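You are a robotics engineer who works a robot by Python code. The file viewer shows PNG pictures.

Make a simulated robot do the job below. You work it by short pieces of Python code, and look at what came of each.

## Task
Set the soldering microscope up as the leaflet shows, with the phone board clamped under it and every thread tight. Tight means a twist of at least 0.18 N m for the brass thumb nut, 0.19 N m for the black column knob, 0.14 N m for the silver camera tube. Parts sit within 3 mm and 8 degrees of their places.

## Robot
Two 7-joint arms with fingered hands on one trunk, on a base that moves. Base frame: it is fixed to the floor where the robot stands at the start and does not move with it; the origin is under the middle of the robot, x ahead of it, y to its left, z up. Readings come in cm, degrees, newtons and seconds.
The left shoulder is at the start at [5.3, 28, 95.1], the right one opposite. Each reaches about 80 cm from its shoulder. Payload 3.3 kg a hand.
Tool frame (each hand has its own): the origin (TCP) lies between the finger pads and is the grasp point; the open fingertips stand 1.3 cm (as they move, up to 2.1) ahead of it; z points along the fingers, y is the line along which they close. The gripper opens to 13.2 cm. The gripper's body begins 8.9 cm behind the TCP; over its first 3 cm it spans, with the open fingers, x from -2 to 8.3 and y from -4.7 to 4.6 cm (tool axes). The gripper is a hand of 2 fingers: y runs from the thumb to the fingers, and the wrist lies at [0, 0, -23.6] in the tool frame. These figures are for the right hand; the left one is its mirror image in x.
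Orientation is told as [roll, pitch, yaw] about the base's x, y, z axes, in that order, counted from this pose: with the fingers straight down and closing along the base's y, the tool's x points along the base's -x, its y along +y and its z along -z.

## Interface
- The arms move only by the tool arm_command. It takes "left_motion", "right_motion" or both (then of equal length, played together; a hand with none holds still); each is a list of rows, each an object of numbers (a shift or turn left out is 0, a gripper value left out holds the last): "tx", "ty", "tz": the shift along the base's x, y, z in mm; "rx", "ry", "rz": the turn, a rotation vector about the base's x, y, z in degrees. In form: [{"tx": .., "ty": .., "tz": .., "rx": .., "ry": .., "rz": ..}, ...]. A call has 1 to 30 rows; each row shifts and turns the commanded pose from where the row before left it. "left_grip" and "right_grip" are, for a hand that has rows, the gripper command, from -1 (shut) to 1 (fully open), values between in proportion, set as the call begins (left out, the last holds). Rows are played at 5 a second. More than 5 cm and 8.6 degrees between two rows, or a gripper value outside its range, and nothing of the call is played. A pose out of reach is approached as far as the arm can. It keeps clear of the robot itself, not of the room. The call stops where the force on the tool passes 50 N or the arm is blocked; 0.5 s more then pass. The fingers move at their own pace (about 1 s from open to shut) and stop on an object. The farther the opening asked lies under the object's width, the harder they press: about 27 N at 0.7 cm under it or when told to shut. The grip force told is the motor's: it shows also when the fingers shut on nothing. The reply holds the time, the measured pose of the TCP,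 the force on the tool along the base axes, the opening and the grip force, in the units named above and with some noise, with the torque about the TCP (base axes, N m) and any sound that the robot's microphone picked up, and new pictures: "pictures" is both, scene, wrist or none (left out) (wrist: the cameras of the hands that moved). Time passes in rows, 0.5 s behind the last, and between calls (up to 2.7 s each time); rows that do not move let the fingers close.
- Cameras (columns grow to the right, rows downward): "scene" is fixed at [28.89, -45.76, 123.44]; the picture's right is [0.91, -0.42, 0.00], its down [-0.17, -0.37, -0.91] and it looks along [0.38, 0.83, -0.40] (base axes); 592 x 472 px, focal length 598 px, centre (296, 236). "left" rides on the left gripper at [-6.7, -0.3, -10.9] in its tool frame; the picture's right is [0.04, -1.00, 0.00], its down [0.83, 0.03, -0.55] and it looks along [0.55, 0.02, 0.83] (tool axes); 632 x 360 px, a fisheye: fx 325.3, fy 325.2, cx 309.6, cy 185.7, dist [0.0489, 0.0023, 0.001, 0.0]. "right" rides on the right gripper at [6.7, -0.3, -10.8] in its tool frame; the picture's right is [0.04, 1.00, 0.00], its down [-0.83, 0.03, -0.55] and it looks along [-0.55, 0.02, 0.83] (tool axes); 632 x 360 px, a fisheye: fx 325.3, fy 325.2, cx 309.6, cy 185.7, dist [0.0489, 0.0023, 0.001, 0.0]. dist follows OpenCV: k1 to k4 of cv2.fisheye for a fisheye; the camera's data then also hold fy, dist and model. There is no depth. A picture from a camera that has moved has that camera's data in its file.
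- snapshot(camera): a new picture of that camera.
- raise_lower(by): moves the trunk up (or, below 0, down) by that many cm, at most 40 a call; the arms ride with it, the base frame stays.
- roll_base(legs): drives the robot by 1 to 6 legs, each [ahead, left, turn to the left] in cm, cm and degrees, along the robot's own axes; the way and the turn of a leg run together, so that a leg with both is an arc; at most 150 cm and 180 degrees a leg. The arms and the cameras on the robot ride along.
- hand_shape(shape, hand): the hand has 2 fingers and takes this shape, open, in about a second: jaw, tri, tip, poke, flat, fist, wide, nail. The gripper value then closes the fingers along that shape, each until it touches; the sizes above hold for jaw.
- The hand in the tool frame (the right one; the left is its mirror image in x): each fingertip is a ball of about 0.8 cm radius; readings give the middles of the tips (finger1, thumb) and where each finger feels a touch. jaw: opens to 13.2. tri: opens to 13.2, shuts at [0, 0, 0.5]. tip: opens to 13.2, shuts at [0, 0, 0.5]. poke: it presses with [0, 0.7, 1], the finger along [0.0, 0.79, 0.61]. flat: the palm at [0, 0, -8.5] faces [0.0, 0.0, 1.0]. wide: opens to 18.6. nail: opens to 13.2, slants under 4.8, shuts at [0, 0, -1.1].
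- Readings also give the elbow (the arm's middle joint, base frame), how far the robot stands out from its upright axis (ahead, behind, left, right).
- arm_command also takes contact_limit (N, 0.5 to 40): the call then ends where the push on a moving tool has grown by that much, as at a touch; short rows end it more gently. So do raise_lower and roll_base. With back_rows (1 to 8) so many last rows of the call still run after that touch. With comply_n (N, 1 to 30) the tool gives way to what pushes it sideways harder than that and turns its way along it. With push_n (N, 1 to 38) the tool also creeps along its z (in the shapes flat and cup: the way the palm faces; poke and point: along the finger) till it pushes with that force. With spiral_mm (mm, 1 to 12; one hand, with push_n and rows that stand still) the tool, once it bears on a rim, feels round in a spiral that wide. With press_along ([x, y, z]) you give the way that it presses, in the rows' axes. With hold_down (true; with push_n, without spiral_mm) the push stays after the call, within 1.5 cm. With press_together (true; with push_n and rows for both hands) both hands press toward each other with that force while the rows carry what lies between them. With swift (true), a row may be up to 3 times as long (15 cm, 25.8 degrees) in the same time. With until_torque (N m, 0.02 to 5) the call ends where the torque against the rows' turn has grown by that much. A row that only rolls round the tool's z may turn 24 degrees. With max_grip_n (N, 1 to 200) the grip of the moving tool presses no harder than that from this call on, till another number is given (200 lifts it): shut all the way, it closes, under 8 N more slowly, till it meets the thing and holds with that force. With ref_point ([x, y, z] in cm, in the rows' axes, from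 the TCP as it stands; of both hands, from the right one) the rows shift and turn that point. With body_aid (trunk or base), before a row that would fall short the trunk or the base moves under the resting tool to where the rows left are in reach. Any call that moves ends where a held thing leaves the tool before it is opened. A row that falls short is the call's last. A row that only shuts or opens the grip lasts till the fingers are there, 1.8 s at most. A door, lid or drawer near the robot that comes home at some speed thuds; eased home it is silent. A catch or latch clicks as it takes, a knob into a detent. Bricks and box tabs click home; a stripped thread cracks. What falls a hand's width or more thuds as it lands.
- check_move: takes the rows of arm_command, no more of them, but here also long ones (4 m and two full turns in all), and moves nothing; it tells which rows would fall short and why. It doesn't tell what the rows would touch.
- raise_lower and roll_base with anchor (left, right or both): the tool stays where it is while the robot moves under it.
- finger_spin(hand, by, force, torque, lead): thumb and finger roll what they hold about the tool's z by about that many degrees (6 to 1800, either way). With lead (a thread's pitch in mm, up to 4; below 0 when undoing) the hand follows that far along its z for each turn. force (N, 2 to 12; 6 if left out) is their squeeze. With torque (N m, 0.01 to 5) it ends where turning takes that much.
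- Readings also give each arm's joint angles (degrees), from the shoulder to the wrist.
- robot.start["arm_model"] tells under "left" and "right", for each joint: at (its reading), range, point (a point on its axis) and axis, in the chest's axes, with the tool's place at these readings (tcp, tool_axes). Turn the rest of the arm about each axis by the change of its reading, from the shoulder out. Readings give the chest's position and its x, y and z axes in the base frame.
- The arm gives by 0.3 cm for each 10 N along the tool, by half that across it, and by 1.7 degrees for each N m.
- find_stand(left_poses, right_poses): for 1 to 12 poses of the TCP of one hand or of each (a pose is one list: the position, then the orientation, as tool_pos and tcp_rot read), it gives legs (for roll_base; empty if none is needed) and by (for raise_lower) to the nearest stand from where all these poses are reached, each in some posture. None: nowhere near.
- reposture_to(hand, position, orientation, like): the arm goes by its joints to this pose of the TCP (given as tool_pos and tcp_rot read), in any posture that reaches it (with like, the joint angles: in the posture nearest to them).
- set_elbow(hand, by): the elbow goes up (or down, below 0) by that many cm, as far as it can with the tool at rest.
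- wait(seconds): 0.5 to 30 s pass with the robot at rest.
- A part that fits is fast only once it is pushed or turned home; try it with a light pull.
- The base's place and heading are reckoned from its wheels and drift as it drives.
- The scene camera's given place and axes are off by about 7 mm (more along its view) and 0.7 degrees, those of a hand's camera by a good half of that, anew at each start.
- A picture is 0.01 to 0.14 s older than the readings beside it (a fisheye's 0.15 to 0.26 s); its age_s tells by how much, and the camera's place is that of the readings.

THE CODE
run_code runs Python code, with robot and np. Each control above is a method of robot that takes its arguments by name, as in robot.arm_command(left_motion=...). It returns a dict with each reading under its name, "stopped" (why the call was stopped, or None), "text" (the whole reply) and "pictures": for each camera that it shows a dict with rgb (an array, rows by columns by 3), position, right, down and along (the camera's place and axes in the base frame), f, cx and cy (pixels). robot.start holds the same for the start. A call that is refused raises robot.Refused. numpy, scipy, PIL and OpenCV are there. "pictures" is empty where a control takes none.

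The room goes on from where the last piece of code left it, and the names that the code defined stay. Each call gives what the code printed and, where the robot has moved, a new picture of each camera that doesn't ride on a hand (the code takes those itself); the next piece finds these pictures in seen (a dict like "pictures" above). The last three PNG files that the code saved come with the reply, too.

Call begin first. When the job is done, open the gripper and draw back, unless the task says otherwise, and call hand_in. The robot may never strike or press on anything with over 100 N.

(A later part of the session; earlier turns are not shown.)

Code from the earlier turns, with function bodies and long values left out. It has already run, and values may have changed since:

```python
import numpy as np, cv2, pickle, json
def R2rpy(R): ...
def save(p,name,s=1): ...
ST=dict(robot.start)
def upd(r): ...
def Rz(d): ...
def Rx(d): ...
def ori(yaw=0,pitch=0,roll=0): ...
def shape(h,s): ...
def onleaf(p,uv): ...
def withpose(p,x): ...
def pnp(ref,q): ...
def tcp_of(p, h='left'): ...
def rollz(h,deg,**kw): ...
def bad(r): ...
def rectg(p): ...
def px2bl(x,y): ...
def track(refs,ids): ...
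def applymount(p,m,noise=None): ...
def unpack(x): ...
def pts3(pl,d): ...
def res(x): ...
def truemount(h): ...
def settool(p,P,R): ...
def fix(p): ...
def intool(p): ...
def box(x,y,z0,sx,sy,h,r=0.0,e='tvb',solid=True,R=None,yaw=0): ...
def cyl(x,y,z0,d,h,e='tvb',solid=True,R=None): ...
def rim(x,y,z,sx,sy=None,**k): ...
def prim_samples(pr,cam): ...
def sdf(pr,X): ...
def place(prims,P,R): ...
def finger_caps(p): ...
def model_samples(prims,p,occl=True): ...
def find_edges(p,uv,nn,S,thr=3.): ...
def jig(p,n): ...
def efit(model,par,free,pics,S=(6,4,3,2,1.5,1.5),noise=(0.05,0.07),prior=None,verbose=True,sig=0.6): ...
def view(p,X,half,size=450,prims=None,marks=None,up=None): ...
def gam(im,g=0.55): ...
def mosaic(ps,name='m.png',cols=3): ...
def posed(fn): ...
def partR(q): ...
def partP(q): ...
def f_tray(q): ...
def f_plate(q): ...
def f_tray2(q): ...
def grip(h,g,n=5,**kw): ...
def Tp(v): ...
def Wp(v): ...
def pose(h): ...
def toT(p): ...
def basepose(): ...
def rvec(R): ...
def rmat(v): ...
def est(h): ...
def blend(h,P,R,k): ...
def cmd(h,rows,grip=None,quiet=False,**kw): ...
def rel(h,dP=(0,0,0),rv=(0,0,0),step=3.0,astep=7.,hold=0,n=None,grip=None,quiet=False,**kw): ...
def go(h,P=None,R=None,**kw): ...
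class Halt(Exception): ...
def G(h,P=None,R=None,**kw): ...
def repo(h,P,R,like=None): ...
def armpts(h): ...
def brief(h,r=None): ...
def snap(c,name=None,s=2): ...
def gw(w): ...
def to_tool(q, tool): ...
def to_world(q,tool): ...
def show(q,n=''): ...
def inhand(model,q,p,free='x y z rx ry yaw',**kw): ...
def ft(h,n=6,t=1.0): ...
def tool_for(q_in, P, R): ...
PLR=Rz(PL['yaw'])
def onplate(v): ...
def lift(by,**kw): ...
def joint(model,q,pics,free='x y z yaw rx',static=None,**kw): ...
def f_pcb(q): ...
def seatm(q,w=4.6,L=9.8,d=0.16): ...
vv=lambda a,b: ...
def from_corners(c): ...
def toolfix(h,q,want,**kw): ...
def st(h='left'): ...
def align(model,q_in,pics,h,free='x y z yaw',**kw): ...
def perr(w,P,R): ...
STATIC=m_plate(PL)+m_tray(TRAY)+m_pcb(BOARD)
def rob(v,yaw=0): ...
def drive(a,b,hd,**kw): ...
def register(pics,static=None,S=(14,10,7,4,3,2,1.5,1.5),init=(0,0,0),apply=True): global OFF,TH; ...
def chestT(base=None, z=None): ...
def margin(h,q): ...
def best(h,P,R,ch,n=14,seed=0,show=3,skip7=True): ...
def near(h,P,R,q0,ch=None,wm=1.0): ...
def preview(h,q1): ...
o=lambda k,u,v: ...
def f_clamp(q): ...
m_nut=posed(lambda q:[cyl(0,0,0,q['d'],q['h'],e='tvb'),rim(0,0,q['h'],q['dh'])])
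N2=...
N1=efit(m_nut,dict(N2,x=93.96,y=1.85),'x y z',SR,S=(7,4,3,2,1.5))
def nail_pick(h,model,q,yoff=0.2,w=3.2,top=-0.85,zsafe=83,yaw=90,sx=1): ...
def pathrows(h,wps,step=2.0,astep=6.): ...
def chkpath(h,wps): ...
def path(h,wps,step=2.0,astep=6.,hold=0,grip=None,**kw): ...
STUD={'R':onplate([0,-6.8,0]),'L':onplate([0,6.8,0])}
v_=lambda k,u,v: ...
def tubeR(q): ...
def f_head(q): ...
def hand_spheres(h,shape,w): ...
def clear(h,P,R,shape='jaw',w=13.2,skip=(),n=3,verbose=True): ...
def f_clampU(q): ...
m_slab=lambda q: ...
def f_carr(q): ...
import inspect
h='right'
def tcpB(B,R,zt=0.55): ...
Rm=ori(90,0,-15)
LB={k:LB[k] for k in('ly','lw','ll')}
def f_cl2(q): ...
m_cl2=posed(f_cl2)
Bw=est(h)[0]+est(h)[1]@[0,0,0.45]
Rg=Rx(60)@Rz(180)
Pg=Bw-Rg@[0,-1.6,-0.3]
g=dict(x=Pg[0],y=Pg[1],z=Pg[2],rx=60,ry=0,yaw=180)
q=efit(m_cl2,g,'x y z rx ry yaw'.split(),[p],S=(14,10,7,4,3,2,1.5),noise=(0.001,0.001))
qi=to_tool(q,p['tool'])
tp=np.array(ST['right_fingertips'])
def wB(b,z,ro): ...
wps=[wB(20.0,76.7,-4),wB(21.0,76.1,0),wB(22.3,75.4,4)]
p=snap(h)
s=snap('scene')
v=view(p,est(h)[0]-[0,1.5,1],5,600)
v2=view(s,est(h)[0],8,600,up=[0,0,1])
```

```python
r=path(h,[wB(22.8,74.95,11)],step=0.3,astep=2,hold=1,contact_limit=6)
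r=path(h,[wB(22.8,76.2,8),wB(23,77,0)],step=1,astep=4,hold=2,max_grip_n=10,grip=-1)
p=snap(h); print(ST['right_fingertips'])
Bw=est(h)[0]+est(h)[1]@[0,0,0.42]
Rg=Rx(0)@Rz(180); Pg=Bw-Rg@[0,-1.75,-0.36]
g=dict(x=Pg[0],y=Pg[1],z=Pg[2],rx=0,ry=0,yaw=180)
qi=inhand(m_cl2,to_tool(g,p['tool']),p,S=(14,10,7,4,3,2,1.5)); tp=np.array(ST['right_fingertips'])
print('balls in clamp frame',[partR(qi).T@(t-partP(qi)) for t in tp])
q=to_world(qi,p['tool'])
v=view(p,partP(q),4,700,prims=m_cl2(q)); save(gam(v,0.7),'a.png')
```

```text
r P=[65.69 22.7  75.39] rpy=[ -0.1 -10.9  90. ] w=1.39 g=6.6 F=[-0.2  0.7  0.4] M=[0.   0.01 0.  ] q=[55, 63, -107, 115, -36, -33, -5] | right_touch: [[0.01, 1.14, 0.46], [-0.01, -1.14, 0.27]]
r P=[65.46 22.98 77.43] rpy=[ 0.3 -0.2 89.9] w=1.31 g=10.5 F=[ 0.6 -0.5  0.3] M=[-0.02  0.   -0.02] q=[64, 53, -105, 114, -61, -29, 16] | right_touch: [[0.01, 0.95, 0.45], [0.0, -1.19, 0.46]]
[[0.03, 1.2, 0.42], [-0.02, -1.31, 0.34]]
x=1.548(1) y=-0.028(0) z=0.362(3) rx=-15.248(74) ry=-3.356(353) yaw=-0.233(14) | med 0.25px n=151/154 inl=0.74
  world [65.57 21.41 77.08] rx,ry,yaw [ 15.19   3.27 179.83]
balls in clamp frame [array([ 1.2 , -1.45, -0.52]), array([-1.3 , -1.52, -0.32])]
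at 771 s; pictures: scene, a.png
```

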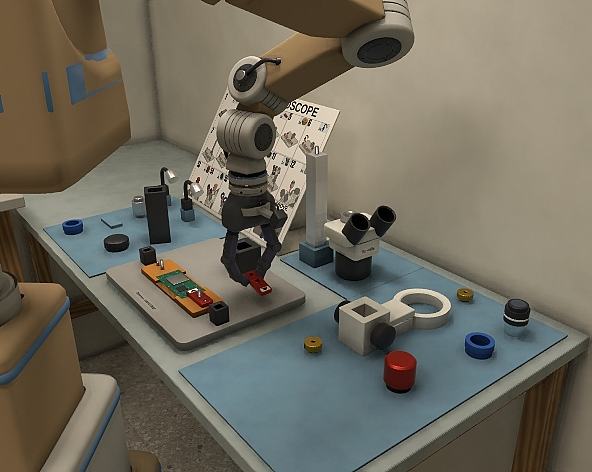

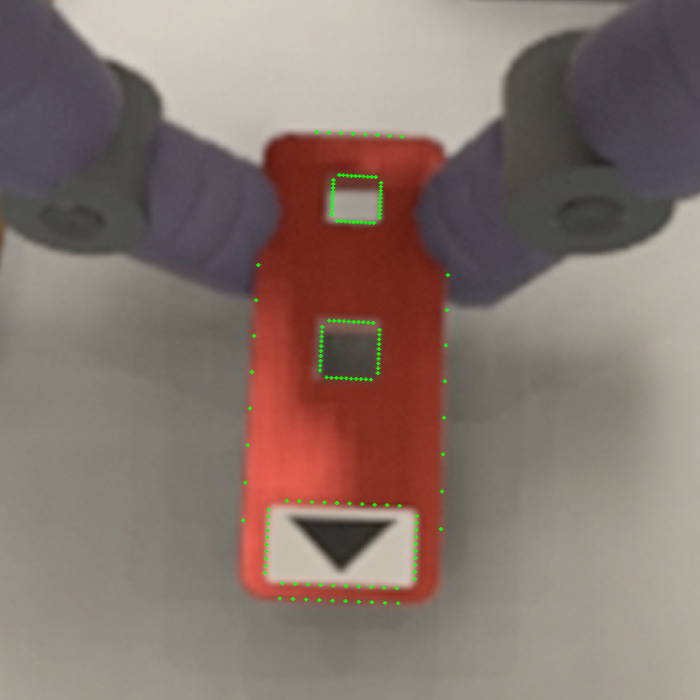

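```python
def f_cl2(q): return [box(0,0.04,-0.62,2.18,5.25,0.62,0.25,e='tb'),rim(0,0,0,.665,.665),rim(0,-1.8,0,.56,.56),rim(0,2.187,0,1.648,0.9)]
m_cl2=posed(f_cl2)
qa=inhand(m_cl2,dict(qi,ry=0),p,free='x y z rx yaw')
upd(robot.wait(seconds=2.0)); p2=snap(h); brief(h)
qb=inhand(m_cl2,qa,p2,free='x y z rx yaw'); tp=np.array(ST['right_fingertips'])
print('balls in clamp frame',[partR(qb).T@(t-partP(qb)) for t in tp])
q=to_world(qb,p2['tool'])
v=view(p2,partP(q),4,700,prims=m_cl2(q)); save(gam(v,0.7),'a.png')
```

```text
x=1.525(1) y=-0.025(0) z=0.376(3) rx=-15.151(77) yaw=-0.288(13) | med 0.40px n=147/154 inl=0.78
  world [65.56 21.44 77.06] rx,ry,yaw [ 15.1   -0.09 179.78]
r P=[65.46 22.99 77.42] rpy=[ 0.3 -0.2 89.9] w=1.31 g=9.9 F=[ 0.6 -0.4 -0.1] M=[ 0.06 -0.02  0.  ] q=[64, 53, -105, 114, -61, -29, 16]
x=1.528(1) y=-0.026(0) z=0.384(3) rx=-15.313(79) yaw=-0.316(13) | med 0.32px n=146/154 inl=0.76
  world [65.56 21.42 77.05] rx,ry,yaw [ 15.27  -0.06 179.73]
balls in clamp frame [array([ 1.23, -1.43, -0.42]), array([-1.28, -1.51, -0.37])]
at 773 s; pictures: scene, a.png
```

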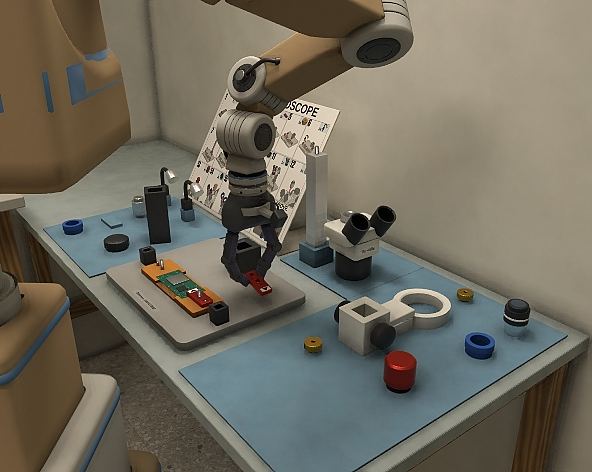

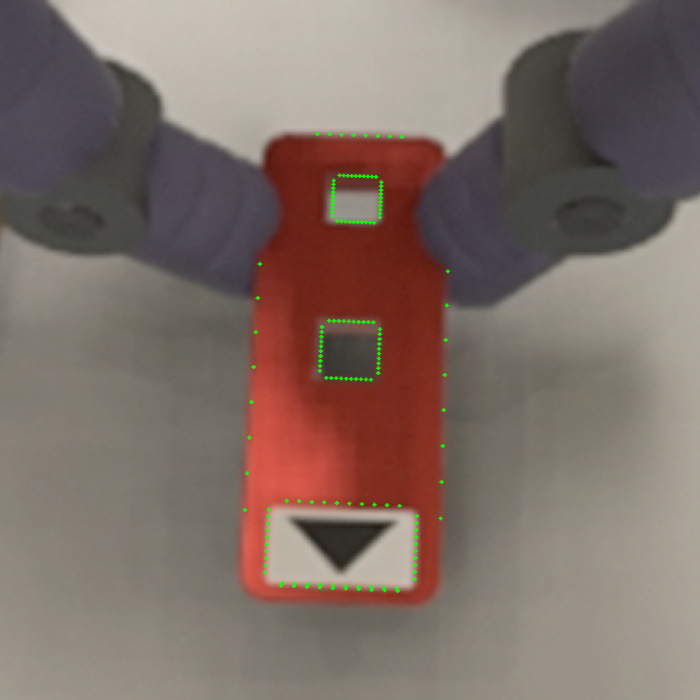

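```python
def f_cl2(q): return [box(0,0.1,-0.62,2.2,5.4,0.62,0.25,e='f'),rim(0,0,0,.665,.665),rim(0,-1.8,0,.56,.56),rim(0,2.187,0,1.648,0.9)]
m_cl2=posed(f_cl2); outs=[]
for rx in (-15,-8,0,6):
    g=dict(qb,rx=rx,ry=0,z=0.38+(rx+15)*-0.02)
    outs.append(inhand(m_cl2,g,p2,free='x y z rx yaw',S=(8,6,4,3,2,1.5,1.5)))
s=snap('scene')
ims=[]
for o_ in (outs[0],outs[-1]):
    q=to_world(o_,p2['tool']); ims+= [gam(view(p2,partP(q),4,500,prims=m_cl2(q)),0.7),gam(view(s,partP(q),4,500,prims=m_cl2(q),up=[0,0,1]),0.7)]
mosaic(ims,'a.png',2)
```

```text
x=1.548(1) y=-0.025(0) z=0.363(2) rx=-15.013(72) yaw=-0.280(13) | med 0.20px n=149/154 inl=0.72
  world [65.56 21.4  77.07] rx,ry,yaw [ 14.97  -0.06 179.77]
x=1.548(1) y=-0.026(0) z=0.362(2) rx=-14.996(72) yaw=-0.282(13) | med 0.20px n=150/154 inl=0.72
  world [65.56 21.4  77.07] rx,ry,yaw [ 14.95  -0.06 179.76]
x=1.549(1) y=-0.026(0) z=0.362(2) rx=-14.962(72) yaw=-0.285(13) | med 0.21px n=149/154 inl=0.74
  world [65.56 21.4  77.08] rx,ry,yaw [ 14.92  -0.06 179.76]
x=1.548(1) y=-0.026(0) z=0.363(2) rx=-15.011(72) yaw=-0.289(13) | med 0.19px n=149/154 inl=0.73
  world [65.56 21.4  77.07] rx,ry,yaw [ 14.97  -0.06 179.76]
at 773 s; pictures: a.png
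```

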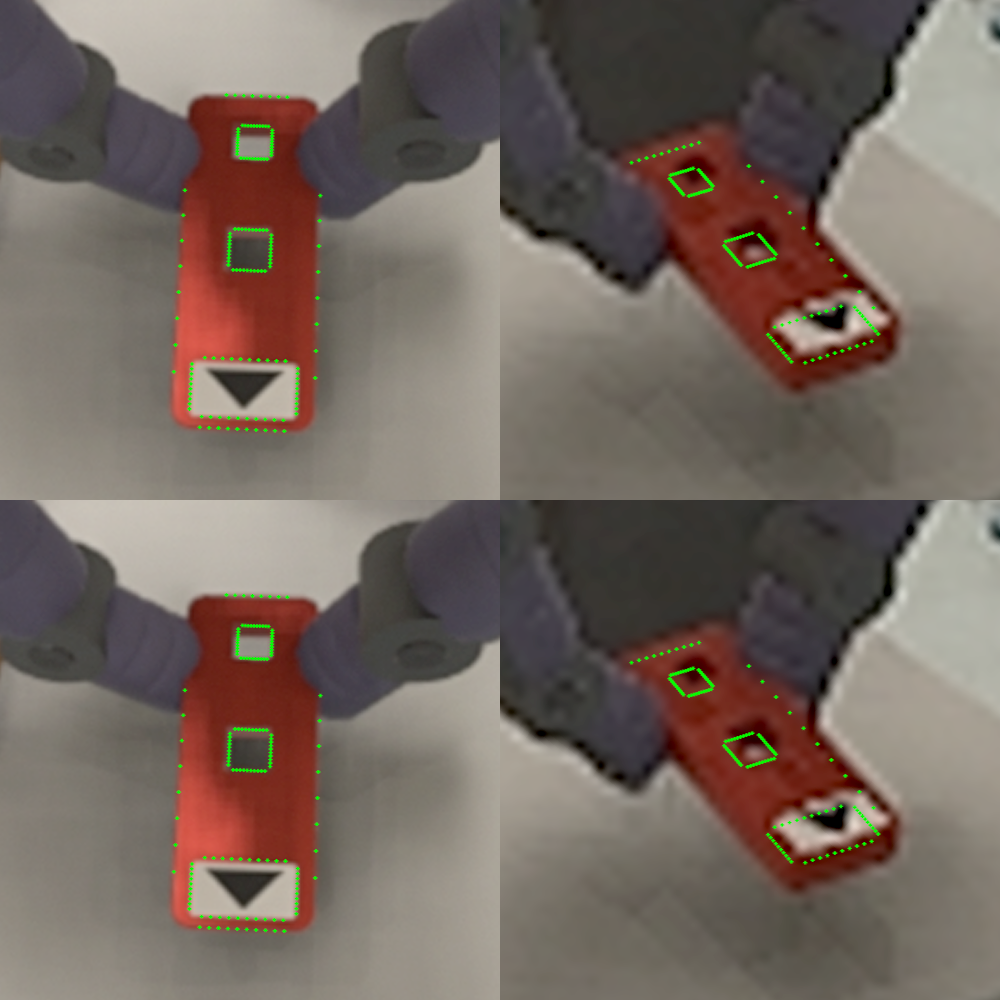

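```python
QI=outs[-1]; print(STUD)
Rw=PLR@Rz(180)
tgt=np.r_[STUD['L'][:2],77.6]
Pt,Rt=tool_for(QI,tgt,Rw); print(Pt,R2rpy(Rt))
wps=[([65,25,80.5],est(h)[1]),([60,36,80.5],Rt),(Pt+[0,0,1.5],Rt),(Pt,Rt)]
for P_,R_ in wps+[(Pt-[0,0,1.6],Rt)]: clear(h,P_,R_,'jaw',1.4)
chkpath(h,wps)
```

```text
{'R': array([57.13, 25.53, 73.79]), 'L': array([57.08, 39.13, 73.79])}
[57.04 40.72 77.55] [ 0.22 14.87 90.44]
clear [65.  25.  80.5] [(4.4, 'plate', [0, -2, 0]), (5.4, 'slab', [0, -2, 0]), (10.6, 'head', [0, -5, -4])]
clear [60.  36.  80.5] [(4.1, 'plate', [0, 2, 0]), (5.4, 'slab', [0, -2, 0]), (13.9, 'spacer', [0, -2, -11])]
clear [57.  40.7 79.1] [(2.1, 'plate', [0, -2, 0]), (3.9, 'slab', [0, -2, 0]), (9.7, 'spacer', [0, -2, -11])]
clear [57.  40.7 77.6] [(1.1, 'plate', [0, -2, 0]), (2.4, 'slab', [0, -2, 0]), (9.0, 'spacer', [0, -2, -11])]
clear [57.  40.7 76. ] [(0.5, 'plate', [0, -2, 0]), (0.8, 'slab', [0, -2, 0]), (8.5, 'spacer', [0, -2, -11])]
every row is in reach
right fingertips at the last pose, as now bent (base frame): [[45.3, 52.1, 77.1], [47.8, 52.8, 77.2]]
at 773 s; pictures: scene
```

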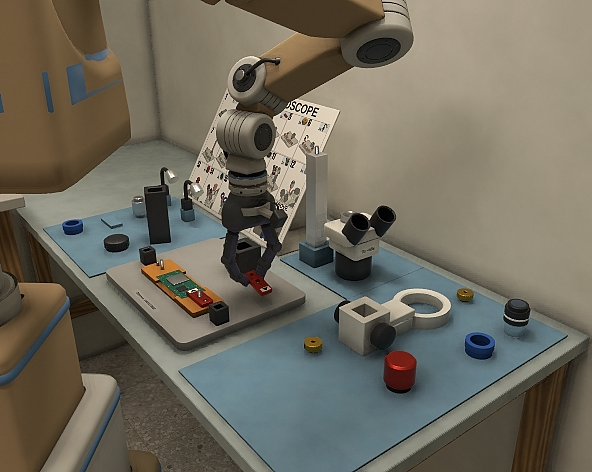

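```python
r=path(h,wps,step=2,astep=5,hold=3)
p=snap(h); QI=inhand(m_cl2,QI,p,free='x y z rx yaw')
w_=align(m_cl2,QI,[p],h,free='x y z yaw'); perr(w_,tgt,Rw)
q=to_world(QI,p['tool'])
v=view(p,partP(q),6,800,prims=m_cl2(q)+STATIC); save(gam(v,0.7),'a.png')
```

```text
r P=[57.12 40.69 77.35] rpy=[ 0.1 14.8 90.2] w=1.31 g=9.7 F=[ 0.   0.1 -0.3] M=[ 0.01 -0.    0.  ] q=[76, -4, -121, 62, -70, 7, 29] | right_touch: [[0.0, 1.01, 0.5], [-0.05, -1.22, 0.45]]
x=1.547(1) y=-0.011(0) z=0.375(2) rx=-17.054(84) yaw=0.180(11) | med 0.24px n=146/154 inl=0.84
  world [57.12 39.12 77.49] rx,ry,yaw [   2.08   -0.06 -179.38]
x=57.031(1) y=39.303(1) z=77.489(2) yaw=-179.497(12) | med 0.24px n=275/293 inl=0.88
at 777 s; pictures: scene, a.png
```

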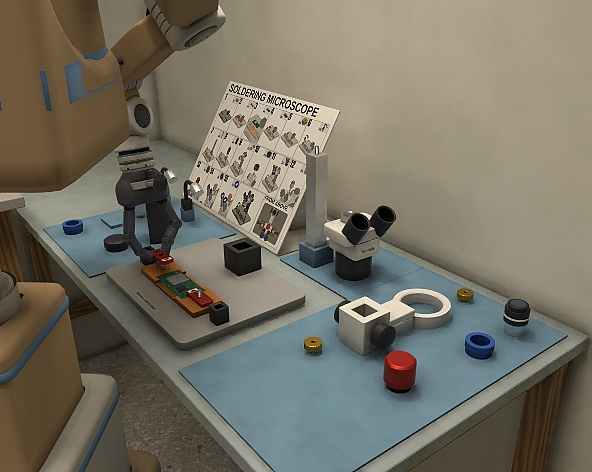

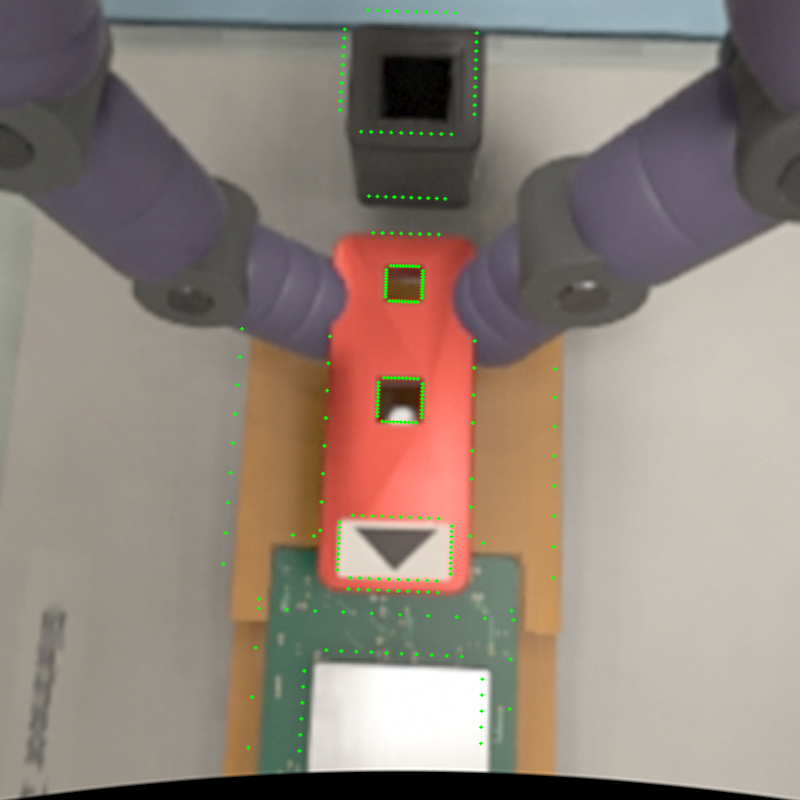

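```python
def fixmove(h,w,Pw,Rw,**kw):
    # move the tool so that the part, measured at w, comes to Pw,Rw
    P,R=est(h); D=Rw@partR(w).T
    return go(h,np.asarray(Pw,float)+D@(P-partP(w)),D@R,**kw)
show(w_)
fixmove(h,w_,np.r_[STUD['L'][:2],77.25],Rw,n=2,hold=3)
p=snap(h); QI=inhand(m_cl2,QI,p,free='x y z rx yaw')
w_=align(m_cl2,QI,[p],h,free='x y z yaw'); show(w_)
q=to_world(QI,p['tool'])
v=view(p,partP(q),4,700); save(gam(v,0.7),'a.png')
```

```text
[57.03 39.3  77.49] rx,ry,yaw [   2.08   -0.06 -179.5 ]
r P=[57.2  40.69 77.22] rpy=[ 0.2 16.6 90.4] w=1.31 g=9.4 F=[ 0.   0.  -0.4] M=[0.01 0.01 0.02] q=[75, -6, -122, 57, -71, 11, 27] | right_touch: [[0.04, 0.94, 0.49], [-0.02, -1.18, 0.41]]
x=1.548(1) y=-0.014(0) z=0.367(2) rx=-16.915(78) yaw=0.175(11) | med 0.21px n=145/154 inl=0.81
  world [57.22 39.03 77.29] rx,ry,yaw [  -0.     -0.01 -179.49]
x=57.230(1) y=39.039(1) z=77.318(2) yaw=-179.447(12) | med 0.25px n=289/306 inl=0.84
 [57.23 39.04 77.32] rx,ry,yaw [  -0.     -0.01 -179.45]
at 778 s; pictures: scene, a.png
```

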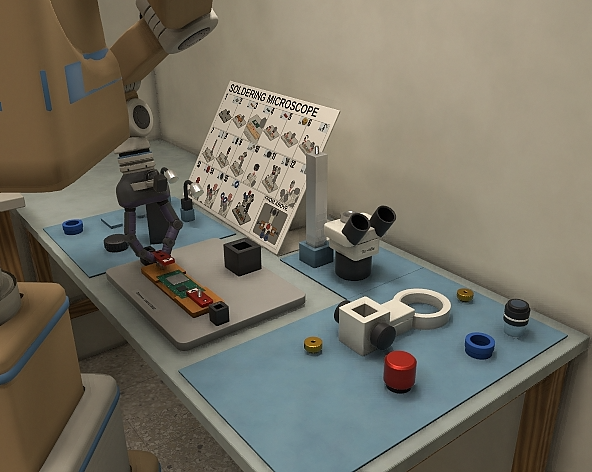

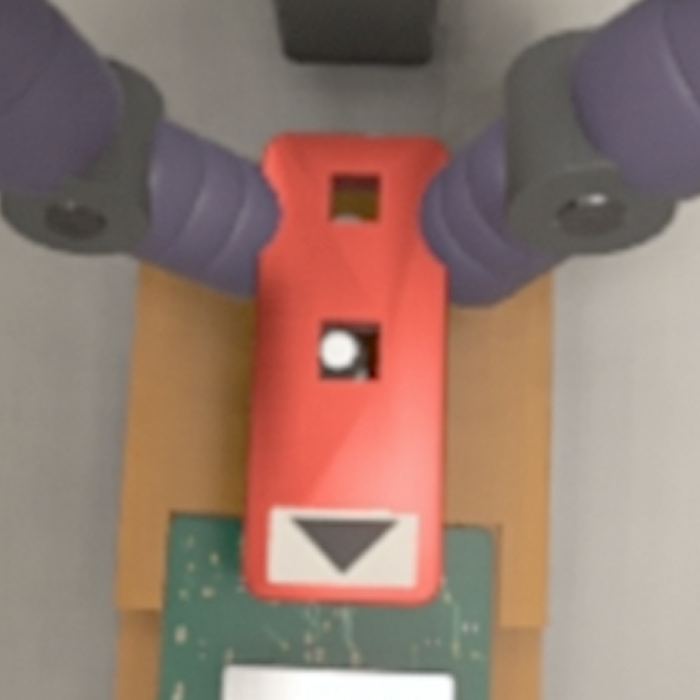

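```python
rel(h,[-0.14,0.08,-0.1],n=1,hold=3,quiet=True)
p=snap(h); w_=align(m_cl2,QI,[p],h,free='x y z yaw'); 
d=np.r_[STUD['L'][:2]-partP(w_)[:2],0]; print(d)
if np.linalg.norm(d)>0.04: rel(h,d,n=1,hold=2,quiet=True)
r=rel(h,[0,0,-0.9],n=6,contact_limit=2.0,hold=1)
p=snap(h); QI2=inhand(m_cl2,QI,p,free='x y z rx yaw'); w_=align(m_cl2,QI2,[p],h,free='x y z yaw')
v=view(p,partP(w_),4,700); save(gam(v,0.7),'a.png')
```

```text
x=57.105(1) y=39.045(1) z=77.216(2) yaw=-179.405(11) | med 0.22px n=292/305 inl=0.86
[-0.03  0.09  0.  ]
r P=[56.94 40.76 76.27] rpy=[ 0.2 16.6 90.4] w=1.25 g=9.5 F=[0.3 0.  0.5] M=[ 0.05  0.01 -0.02] q=[74, -7, -123, 54, -70, 11, 26] STOP:stopped in row 7 (right hand): the force on the tool changed by as much as was asked; the commanded pose now lies on the row's line, as far along as the tool got | right_touch: [[0.03, 0.98, 0.62], [0.05, -1.11, 0.44]] / stopped in row 7 (right hand): the force on the tool changed by as much as was asked; the commanded pose now lies on the row's line, as far along as the tool got
x=1.541(1) y=0.044(0) z=0.405(2) rx=-15.803(69) yaw=0.398(12) | med 0.32px n=147/156 inl=0.86
  world [56.94 39.16 76.36] rx,ry,yaw [  -0.96   -0.05 -179.1 ]
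x=57.105(1) y=39.156(1) z=76.435(2) yaw=-179.233(13) | med 0.26px n=287/302 inl=0.84
at 781 s; pictures: scene, a.png
```

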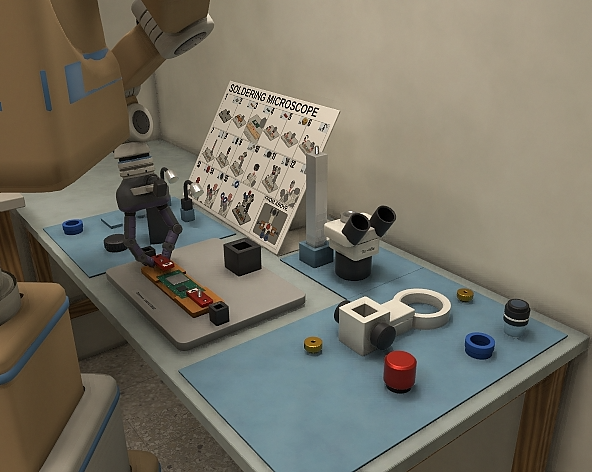

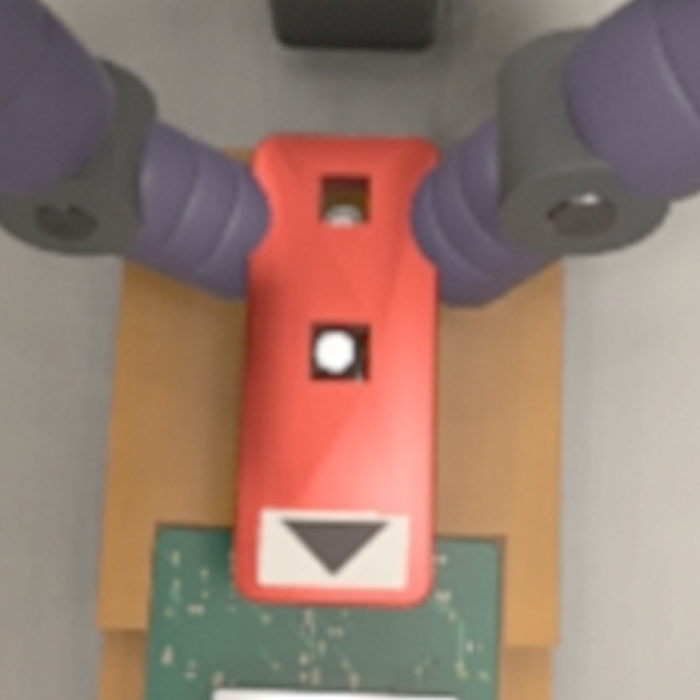

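```python
r=rel(h,[0,0,-0.5],n=5,contact_limit=2.5,hold=1)
p=snap(h); QI2=inhand(m_cl2,QI2,p,free='x y z rx yaw'); w_=align(m_cl2,QI2,[p],h,free='x y z yaw')
rel(h,[0,0,0.06],n=1,quiet=True)
grip(h,gw(2.0),4); grip(h,gw(3.2),4)
p2=snap(h)
mosaic([gam(view(x,partP(w_),4,600),0.7) for x in (p,p2)],'a.png')
```

```text
r P=[56.94 40.77 76.27] rpy=[ 0.2 16.6 90.4] w=1.25 g=9.6 F=[-0.   0.4  0.5] M=[0.02 0.04 0.02] q=[74, -7, -123, 54, -70, 11, 26] STOP:stopped in row 2 (right hand): the force on the tool changed by as much as was asked; the commanded pose now lies on the row's line, as far along as the tool got | right_touch: [[0.02, 1.06, 0.69], [0.01, -1.05, 0.37]] / stopped in row 2 (right hand): the force on the tool changed by as much as was asked; the commanded pose now lies on the row's line, as far along as the tool got
x=1.540(1) y=0.043(0) z=0.412(2) rx=-15.931(68) yaw=0.473(12) | med 0.30px n=148/156 inl=0.88
  world [56.93 39.17 76.35] rx,ry,yaw [  -0.83   -0.05 -179.02]
x=57.104(1) y=39.164(1) z=76.426(2) yaw=-179.156(13) | med 0.25px n=289/302 inl=0.84
r P=[56.93 40.76 76.26] rpy=[ 0.2 16.6 90.4] w=1.9 g=0.1 F=[0.  0.2 0.2] M=[-0.01 -0.02  0.02] q=[74, -7, -123, 54, -70, 11, 26] | right_touch: [[-0.31, 1.35, 1.19], -]
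r P=[56.93 40.76 76.27] rpy=[ 0.2 16.6 90.4] w=3.33 g=0.1 F=[0.1 0.1 0.5] M=[ 0.01  0.03 -0.01] q=[74, -7, -123, 54, -70, 11, 26]
at 785 s; pictures: scene, a.png
```

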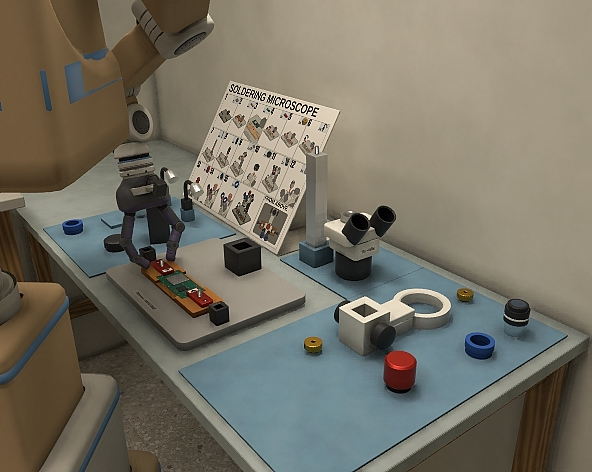

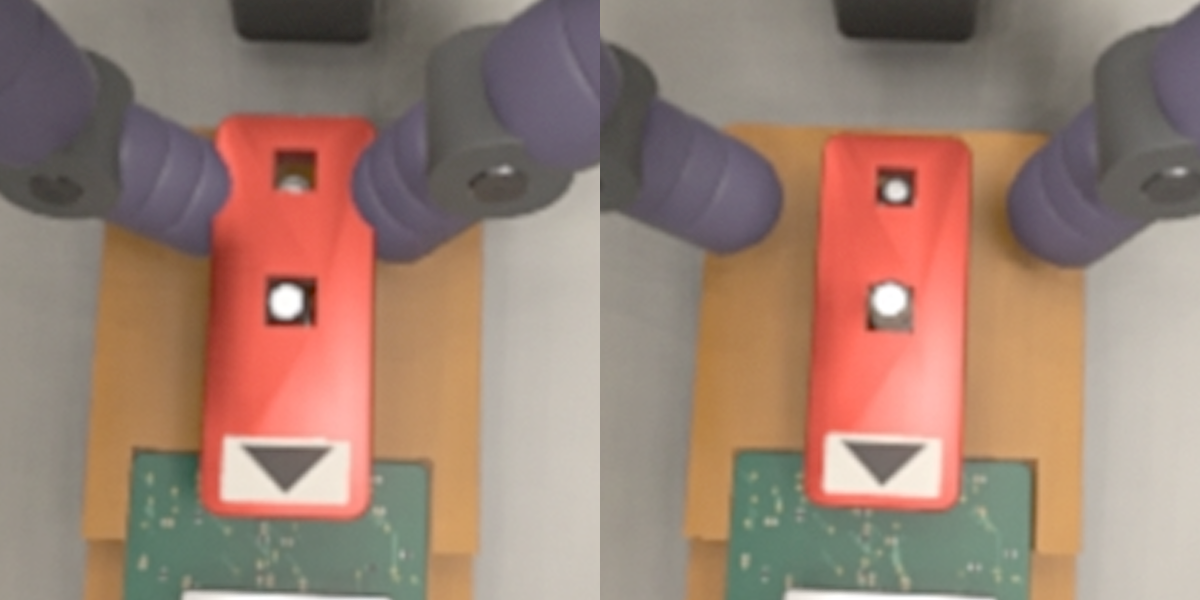

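```python
pc=[p2]
G(h,[58,38,81],ori(90,0,-5),hold=2,max_grip_n=200); pc.append(snap(h))
G(h,[58,33,80],ori(90,0,10),hold=2); pc.append(snap(h))
G(h,[60,29,81],ori(90,0,5),hold=2); pc.append(snap(h))
for nm,yw in (('L',180),('R',0)):
    g=dict(x=STUD[nm][0],y=STUD[nm][1],z=75.42,rx=0,ry=0,yaw=yw+0.235)
    q=joint(m_cl2,g,pc if nm=='L' else pc[2:],free='x y z yaw rx'); show(q,nm)
mosaic([gam(x,0.7) for x in pc],'a.png',2)
```

```text
r P=[58.07 37.89 80.94] rpy=[ 0.2  4.9 89.6] w=3.35 g=0.1 F=[-0.3 -0.1  0.8] M=[-0.01 -0.01 -0.01] q=[80, 15, -114, 95, -68, -9, 41]
r P=[57.98 32.98 80.11] rpy=[-0.  -9.7 90.2] w=3.35 g=0.0 F=[-0.3 -0.   0.2] M=[ 0.02 -0.    0.  ] q=[76, 33, -117, 119, -55, -34, 38]
r P=[60.13 28.9  80.83] rpy=[ 0.2 -5.3 90.2] w=3.35 g=0.1 F=[-0.1 -0.7 -0.4] M=[0.03 0.   0.04] q=[78, 39, -118, 122, -59, -30, 37]
x=57.036(0) y=39.180(1) z=75.466(1) yaw=179.904(9) rx=-0.367(18) | med 0.26px n=1429/1526 inl=0.85
L [57.04 39.18 75.47] rx,ry,yaw [ -0.37   0.   179.9 ]
x=57.061(1) y=25.563(2) z=75.693(7) yaw=0.162(24) rx=-7.958(67) | med 0.26px n=659/831 inl=0.87
R [57.06 25.56 75.69] rx,ry,yaw [-7.96  0.    0.16]
at 789 s; pictures: scene, a.png
```

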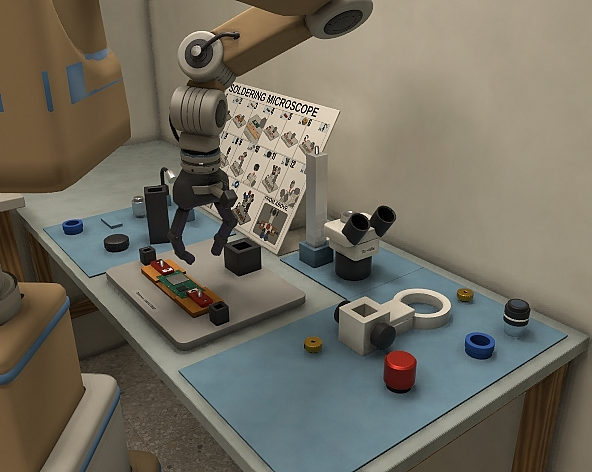

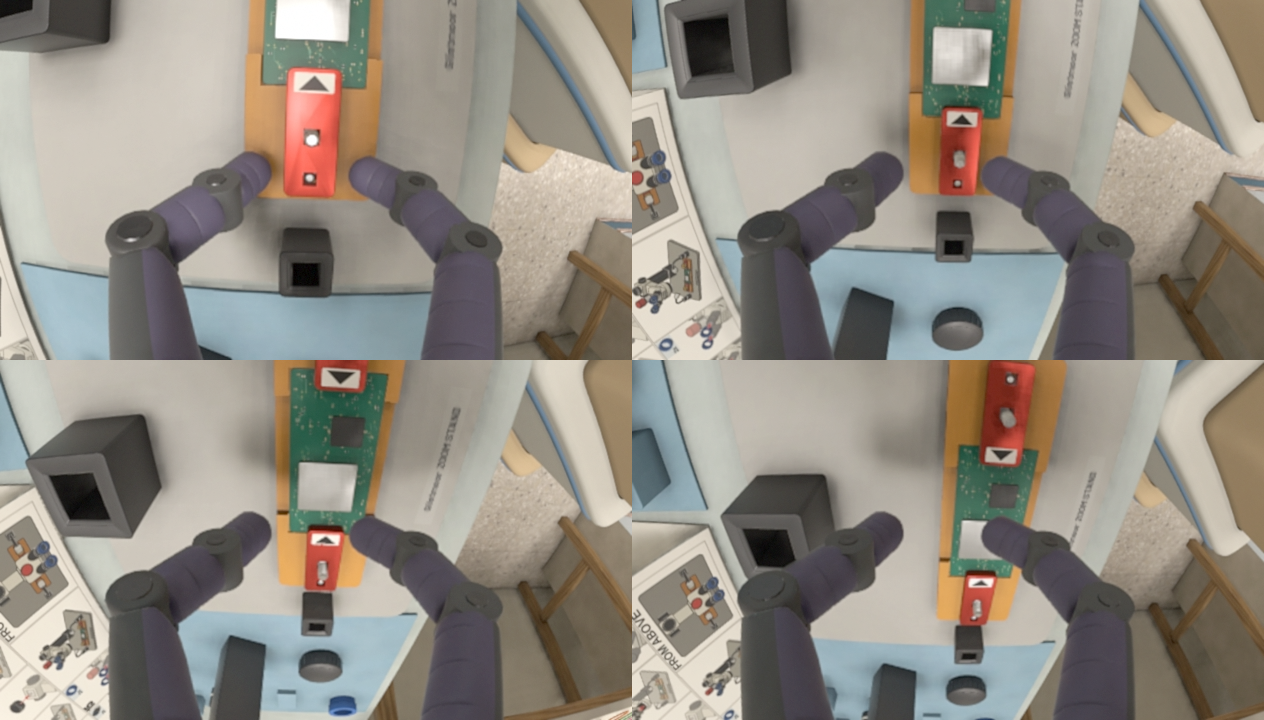

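```python
pr=[]
G(h,[59,28,80],ori(90,0,0),hold=2); pr.append(snap(h))
G(h,[60.5,26.5,79.5],ori(45,0,0),hold=2); pr.append(snap(h))
G(h,[62,25.5,78],ori(0,0,0),hold=2); pr.append(snap(h))
g=dict(x=STUD['R'][0],y=STUD['R'][1],z=75.45,rx=0,ry=0,yaw=0.235)
q=joint(m_cl2,g,pr,free='x y z yaw rx'); show(q,'R')
s=snap('scene')
mosaic([gam(view(x,partP(g),4,520,up=[0,0,1]),0.7) for x in pr+[s]],'a.png',2)
```

```text
r P=[58.96 28.08 80.08] rpy=[ 0.   0.1 89.7] w=3.35 g=0.0 F=[ 0.1 -0.5 -0.2] M=[0.04 0.02 0.01] q=[77, 33, -118, 119, -64, -27, 44]
r P=[60.27 26.57 79.48] rpy=[-0.1  0.1 44.8] w=3.35 g=0.1 F=[-0.1  0.2  0.3] M=[-0.02 -0.03  0.  ] q=[73, 39, -114, 119, -65, -28, 82]
r P=[61.95 25.63 78.1 ] rpy=[0.1 0.  0. ] w=3.35 g=0.0 F=[0.  0.2 0.4] M=[ 0.02  0.01 -0.02] q=[69, 44, -110, 116, -64, -30, 119]
x=57.084(0) y=25.495(1) z=75.434(2) yaw=0.143(9) rx=0.925(37) | med 0.25px n=1107/1359 inl=0.86
R [57.08 25.49 75.43] rx,ry,yaw [0.92 0.   0.14]
at 794 s; pictures: scene, a.png
```

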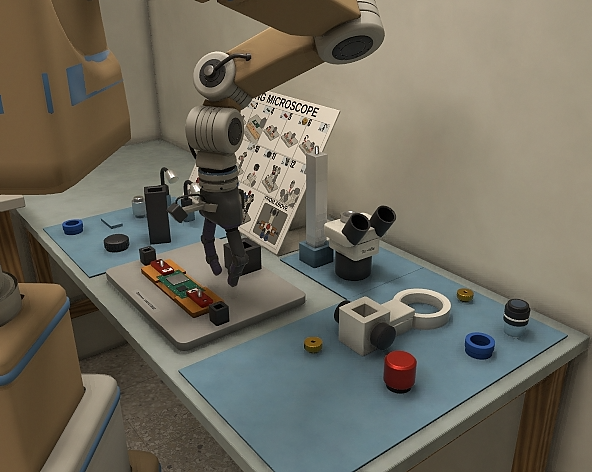

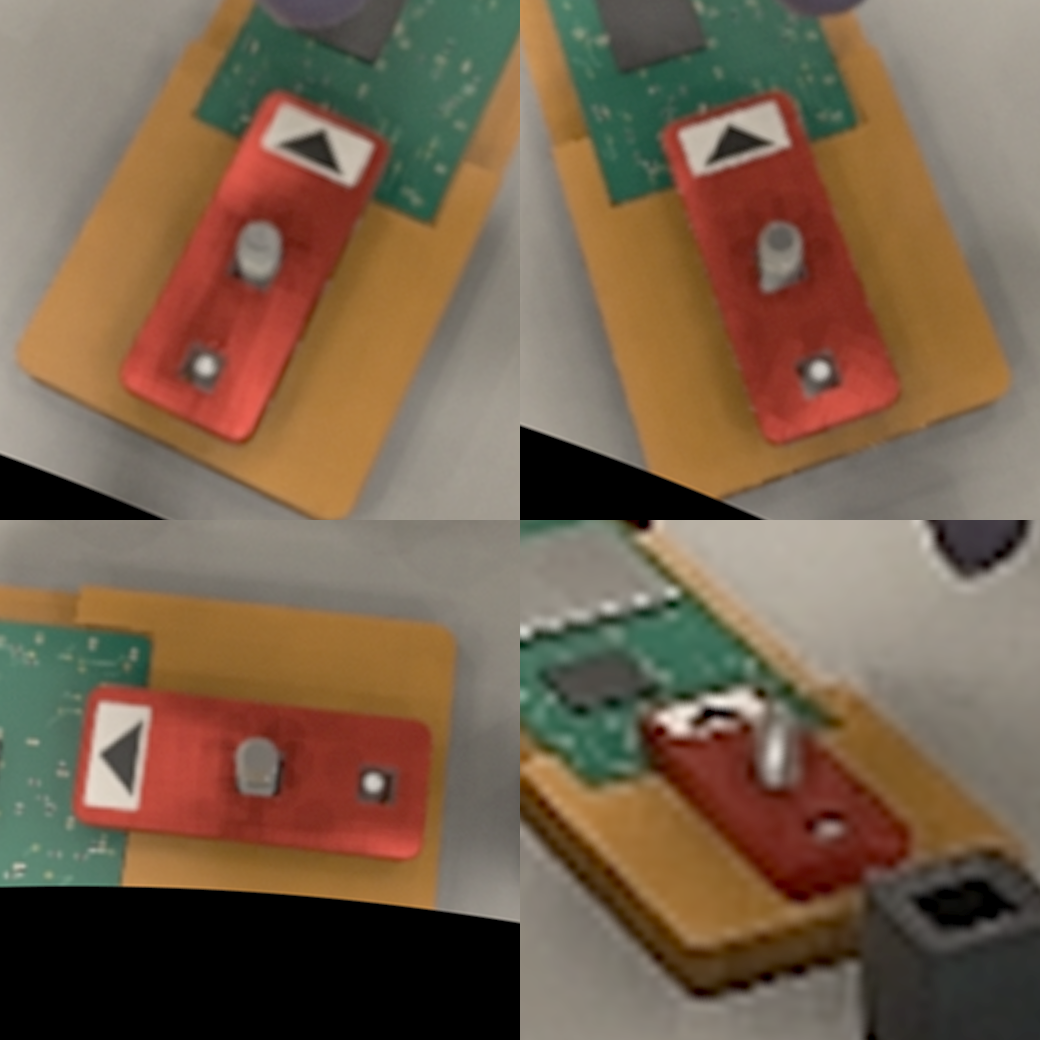

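```python
STATIC0=STATIC
CL=dict(x=57.04,y=39.17,z=75.44,rx=0,ry=0,yaw=180); CR=dict(x=57.09,y=25.5,z=75.43,rx=0,ry=0,yaw=0.15)
print({k:v for k,v in N2.items() if k[0]!='_'},{k:v for k,v in N1.items() if k[0]!='_'})
wps=[([66,20,83],ori(45)),([68,14,81],ori(75,0,0)),([65,13.5,76],ori(90,0,22))]
for P_,R_ in wps: clear(h,P_,R_,'jaw',3.3)
chkpath(h,wps)
```

```text
{'x': 64.88509340454426, 'y': 6.135754418417057, 'z': 73.85891706257348, 'd': 2.5736409336733574, 'h': 0.04698028462779881, 'dh': 0.6044911189268878} {'x': 93.85700937703012, 'y': 1.9399492670943772, 'z': 73.78213816691127, 'd': 2.5736409336733574, 'h': 0.04698028462779881, 'dh': 0.6044911189268878}
clear [66 20 83] [(7.7, 'plate', [0, 2, 0]), (7.9, 'slab', [0, 2, 0]), (10.2, 'head', [0, -5, -5])]
clear [68 14 81] [(5.7, 'carrier', [0, -2, 0]), (6.4, 'slab', [0, 2, 0]), (7.2, 'head', [0, -5, -5])]
clear [65.  13.5 76. ] [(3.2, 'slab', [0, 2, 0]), (4.0, 'carrier', [0, -5, -4]), (5.1, 'plate', [0, 4, -1])]
every row is in reach
right fingertips at the last pose, as now bent (base frame): [[57.9, 27.5, 75.5], [62.6, 28.5, 75.6]]
at 794 s; pictures: scene
```

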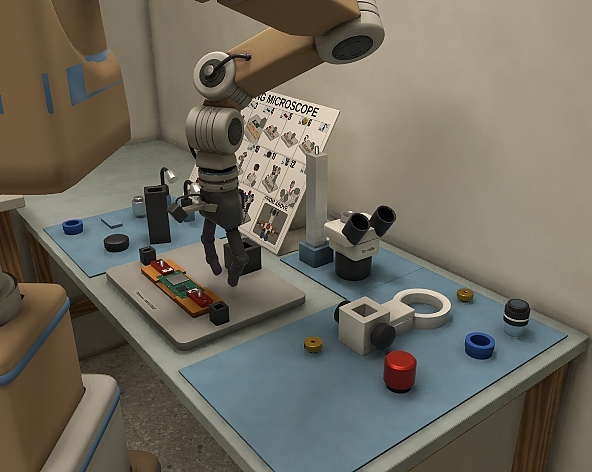

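```python
wps=[([66,20,83],ori(45)),([66,14,82],ori(80,0,10)),([64.5,11,77.5],ori(90,0,40))]
for P_,R_ in wps: clear(h,P_,R_,'jaw',3.3)
path(h,wps,step=3,astep=7,hold=3)
pn=[snap(h)]; s=snap('scene')
X=[64.9,6.14,73.2]
mosaic([gam(view(x,X,2.5,600,up=[0,0,1]),0.7) for x in pn+[s]],'a.png',2)
```

```text
clear [66 20 83] [(7.7, 'plate', [0, 2, 0]), (7.9, 'slab', [0, 2, 0]), (10.2, 'head', [0, -5, -5])]
clear [66 14 82] [(6.9, 'carrier', [0, -3, 0]), (7.4, 'slab', [0, 2, 0]), (7.5, 'plate', [0, 2, 0])]
clear [64.5 11.  77.5] [(2.6, 'carrier', [0, -5, -4]), (3.6, 'red', [8, 0, -14]), (4.6, 'nut2', [0, -2, 0])]
r P=[64.65 10.86 77.53] rpy=[  0.  -40.2  89.9] w=3.35 g=0.1 F=[0.3 0.3 0.1] M=[ 0.02  0.01 -0.02] q=[31, 82, -131, 107, 42, 3, -45]
at 798 s; pictures: scene, a.png
```

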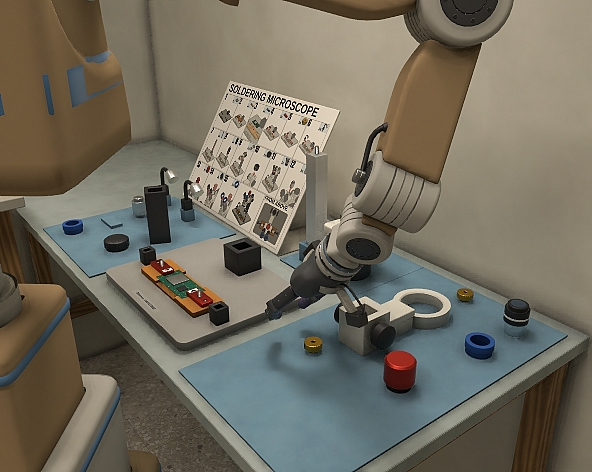

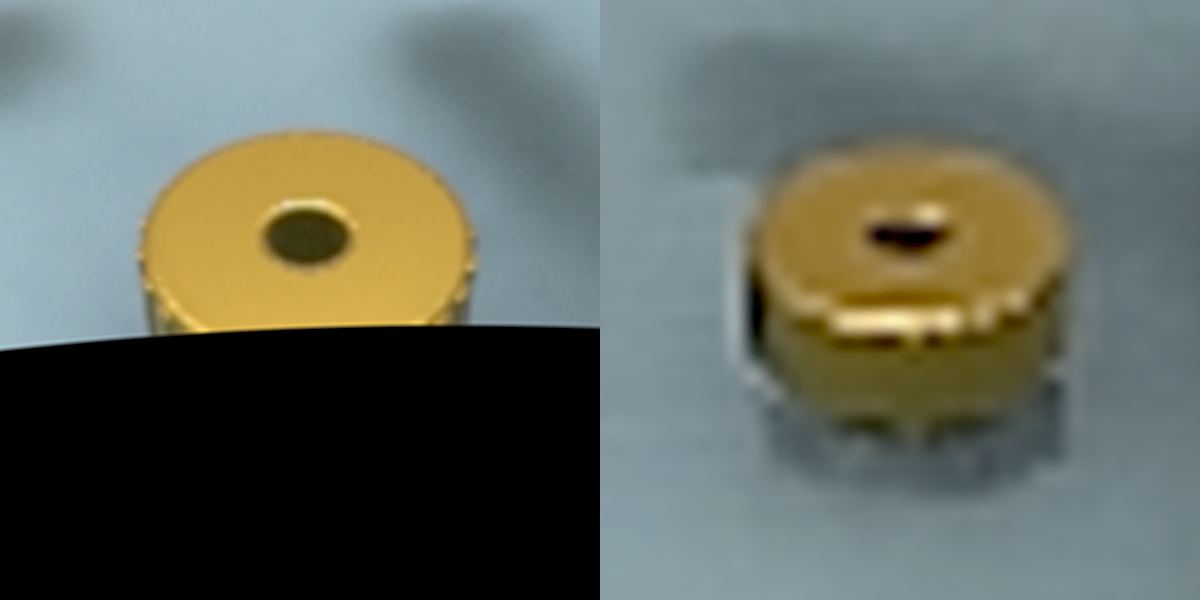

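```python
def f_nut2(q): return [cyl(0,0,-0.95,2.6,0.95,e='t'),cyl(0,0,-0.001,0.68,0.001,e='T',solid=False)]
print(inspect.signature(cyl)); print(m_nut(N2))
Rn=ori(10)
path(h,[([64.5,9,83],ori(60,0,10)),([64.9,6.2,84],Rn)],step=3,astep=7)
shape(h,'tip'); grip(h,gw(3.8),6,max_grip_n=200)
clear(h,[64.9,6.14,73.9],Rn,'jaw',3.8,skip=('nut2',))
G(h,[64.9,6.14,76],Rn,hold=3)
p=snap(h); print(ST['right_fingertips'])
q=efit(m_nut,N2,'x y'.split(),[p],S=(10,7,4,3,2,1.5))
v=view(p,partP(q),4,600,prims=m_nut(q)); save(gam(v,0.7),'a.png')
```

```text
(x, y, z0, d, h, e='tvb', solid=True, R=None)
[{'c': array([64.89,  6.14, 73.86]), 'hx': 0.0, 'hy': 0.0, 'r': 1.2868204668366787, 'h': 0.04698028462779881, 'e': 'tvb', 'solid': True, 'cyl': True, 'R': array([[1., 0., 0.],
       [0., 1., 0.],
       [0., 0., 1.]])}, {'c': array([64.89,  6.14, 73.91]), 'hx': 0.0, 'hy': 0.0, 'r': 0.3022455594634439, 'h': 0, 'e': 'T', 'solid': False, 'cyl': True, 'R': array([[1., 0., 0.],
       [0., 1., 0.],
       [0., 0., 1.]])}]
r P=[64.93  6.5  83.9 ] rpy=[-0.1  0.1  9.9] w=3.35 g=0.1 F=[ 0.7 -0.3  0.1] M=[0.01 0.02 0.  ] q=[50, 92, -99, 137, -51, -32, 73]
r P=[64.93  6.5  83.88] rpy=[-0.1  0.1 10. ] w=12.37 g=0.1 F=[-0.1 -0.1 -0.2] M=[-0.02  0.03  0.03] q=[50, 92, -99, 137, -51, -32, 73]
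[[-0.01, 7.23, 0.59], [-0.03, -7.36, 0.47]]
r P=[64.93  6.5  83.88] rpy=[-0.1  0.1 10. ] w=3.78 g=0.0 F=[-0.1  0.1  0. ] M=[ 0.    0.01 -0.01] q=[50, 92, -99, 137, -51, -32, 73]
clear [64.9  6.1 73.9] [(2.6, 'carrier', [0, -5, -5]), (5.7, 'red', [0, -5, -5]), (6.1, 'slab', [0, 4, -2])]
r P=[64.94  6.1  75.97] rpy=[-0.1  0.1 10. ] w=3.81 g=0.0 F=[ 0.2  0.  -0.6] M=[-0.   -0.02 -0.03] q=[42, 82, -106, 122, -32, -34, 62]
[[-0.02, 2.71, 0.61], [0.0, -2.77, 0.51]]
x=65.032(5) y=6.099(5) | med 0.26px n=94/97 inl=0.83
at 807 s; pictures: scene, a.png
```

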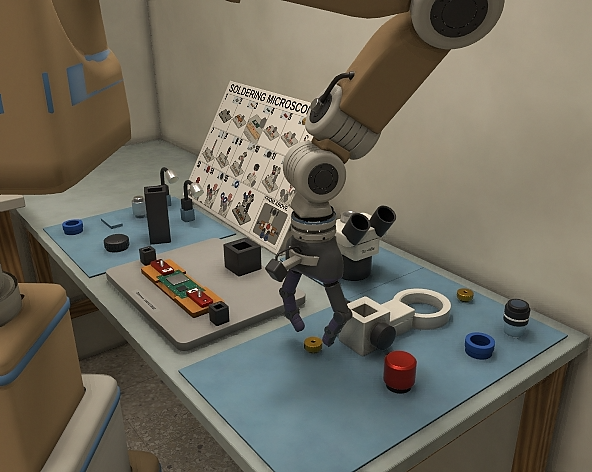

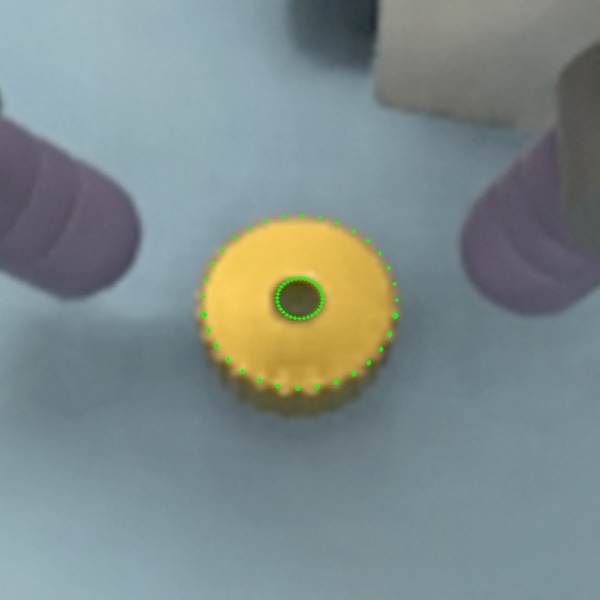

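```python
m_nut3=posed(lambda q:[cyl(0,0,-0.05,2.575,0.05,e='tvb'),rim(0,0,0,0.62)])
print(m_nut3(dict(x=0,y=0,z=0))[1])
NQ=dict(x=q['x'],y=q['y'],z=73.9,rx=0,ry=0,yaw=0)
G(h,[q['x'],q['y'],74.0],Rn,hold=2,step=0.7,contact_limit=3)
p=snap(h); qi=inhand(m_nut3,to_tool(NQ,p['tool']),p,free='x y z')
d=p['tool'][1]@(partP(qi)+[0,0,0.47]-np.array([0,0,0.5])); print(d)
```

```text
{'c': array([0., 0., 0.]), 'hx': 0.0, 'hy': 0.0, 'r': 0.31, 'h': 0, 'e': 'T', 'solid': False, 'cyl': True, 'R': array([[1., 0., 0.],
       [0., 1., 0.],
       [0., 0., 1.]])}
r P=[65.08  6.05 73.9 ] rpy=[-0.1  0.1 10. ] w=3.81 g=0.1 F=[-0.1  0.5  0.2] M=[-0.01  0.05 -0.01] q=[40, 79, -107, 118, -28, -34, 60]
x=0.158(2) y=0.188(0) z=-0.142(3) | med 0.25px n=98/98 inl=0.90
  world [64.87  6.22 74.11] rx,ry,yaw [ 0.06 -0.04  0.  ]
[-0.19  0.16  0.17]
at 808 s; pictures: scene
```

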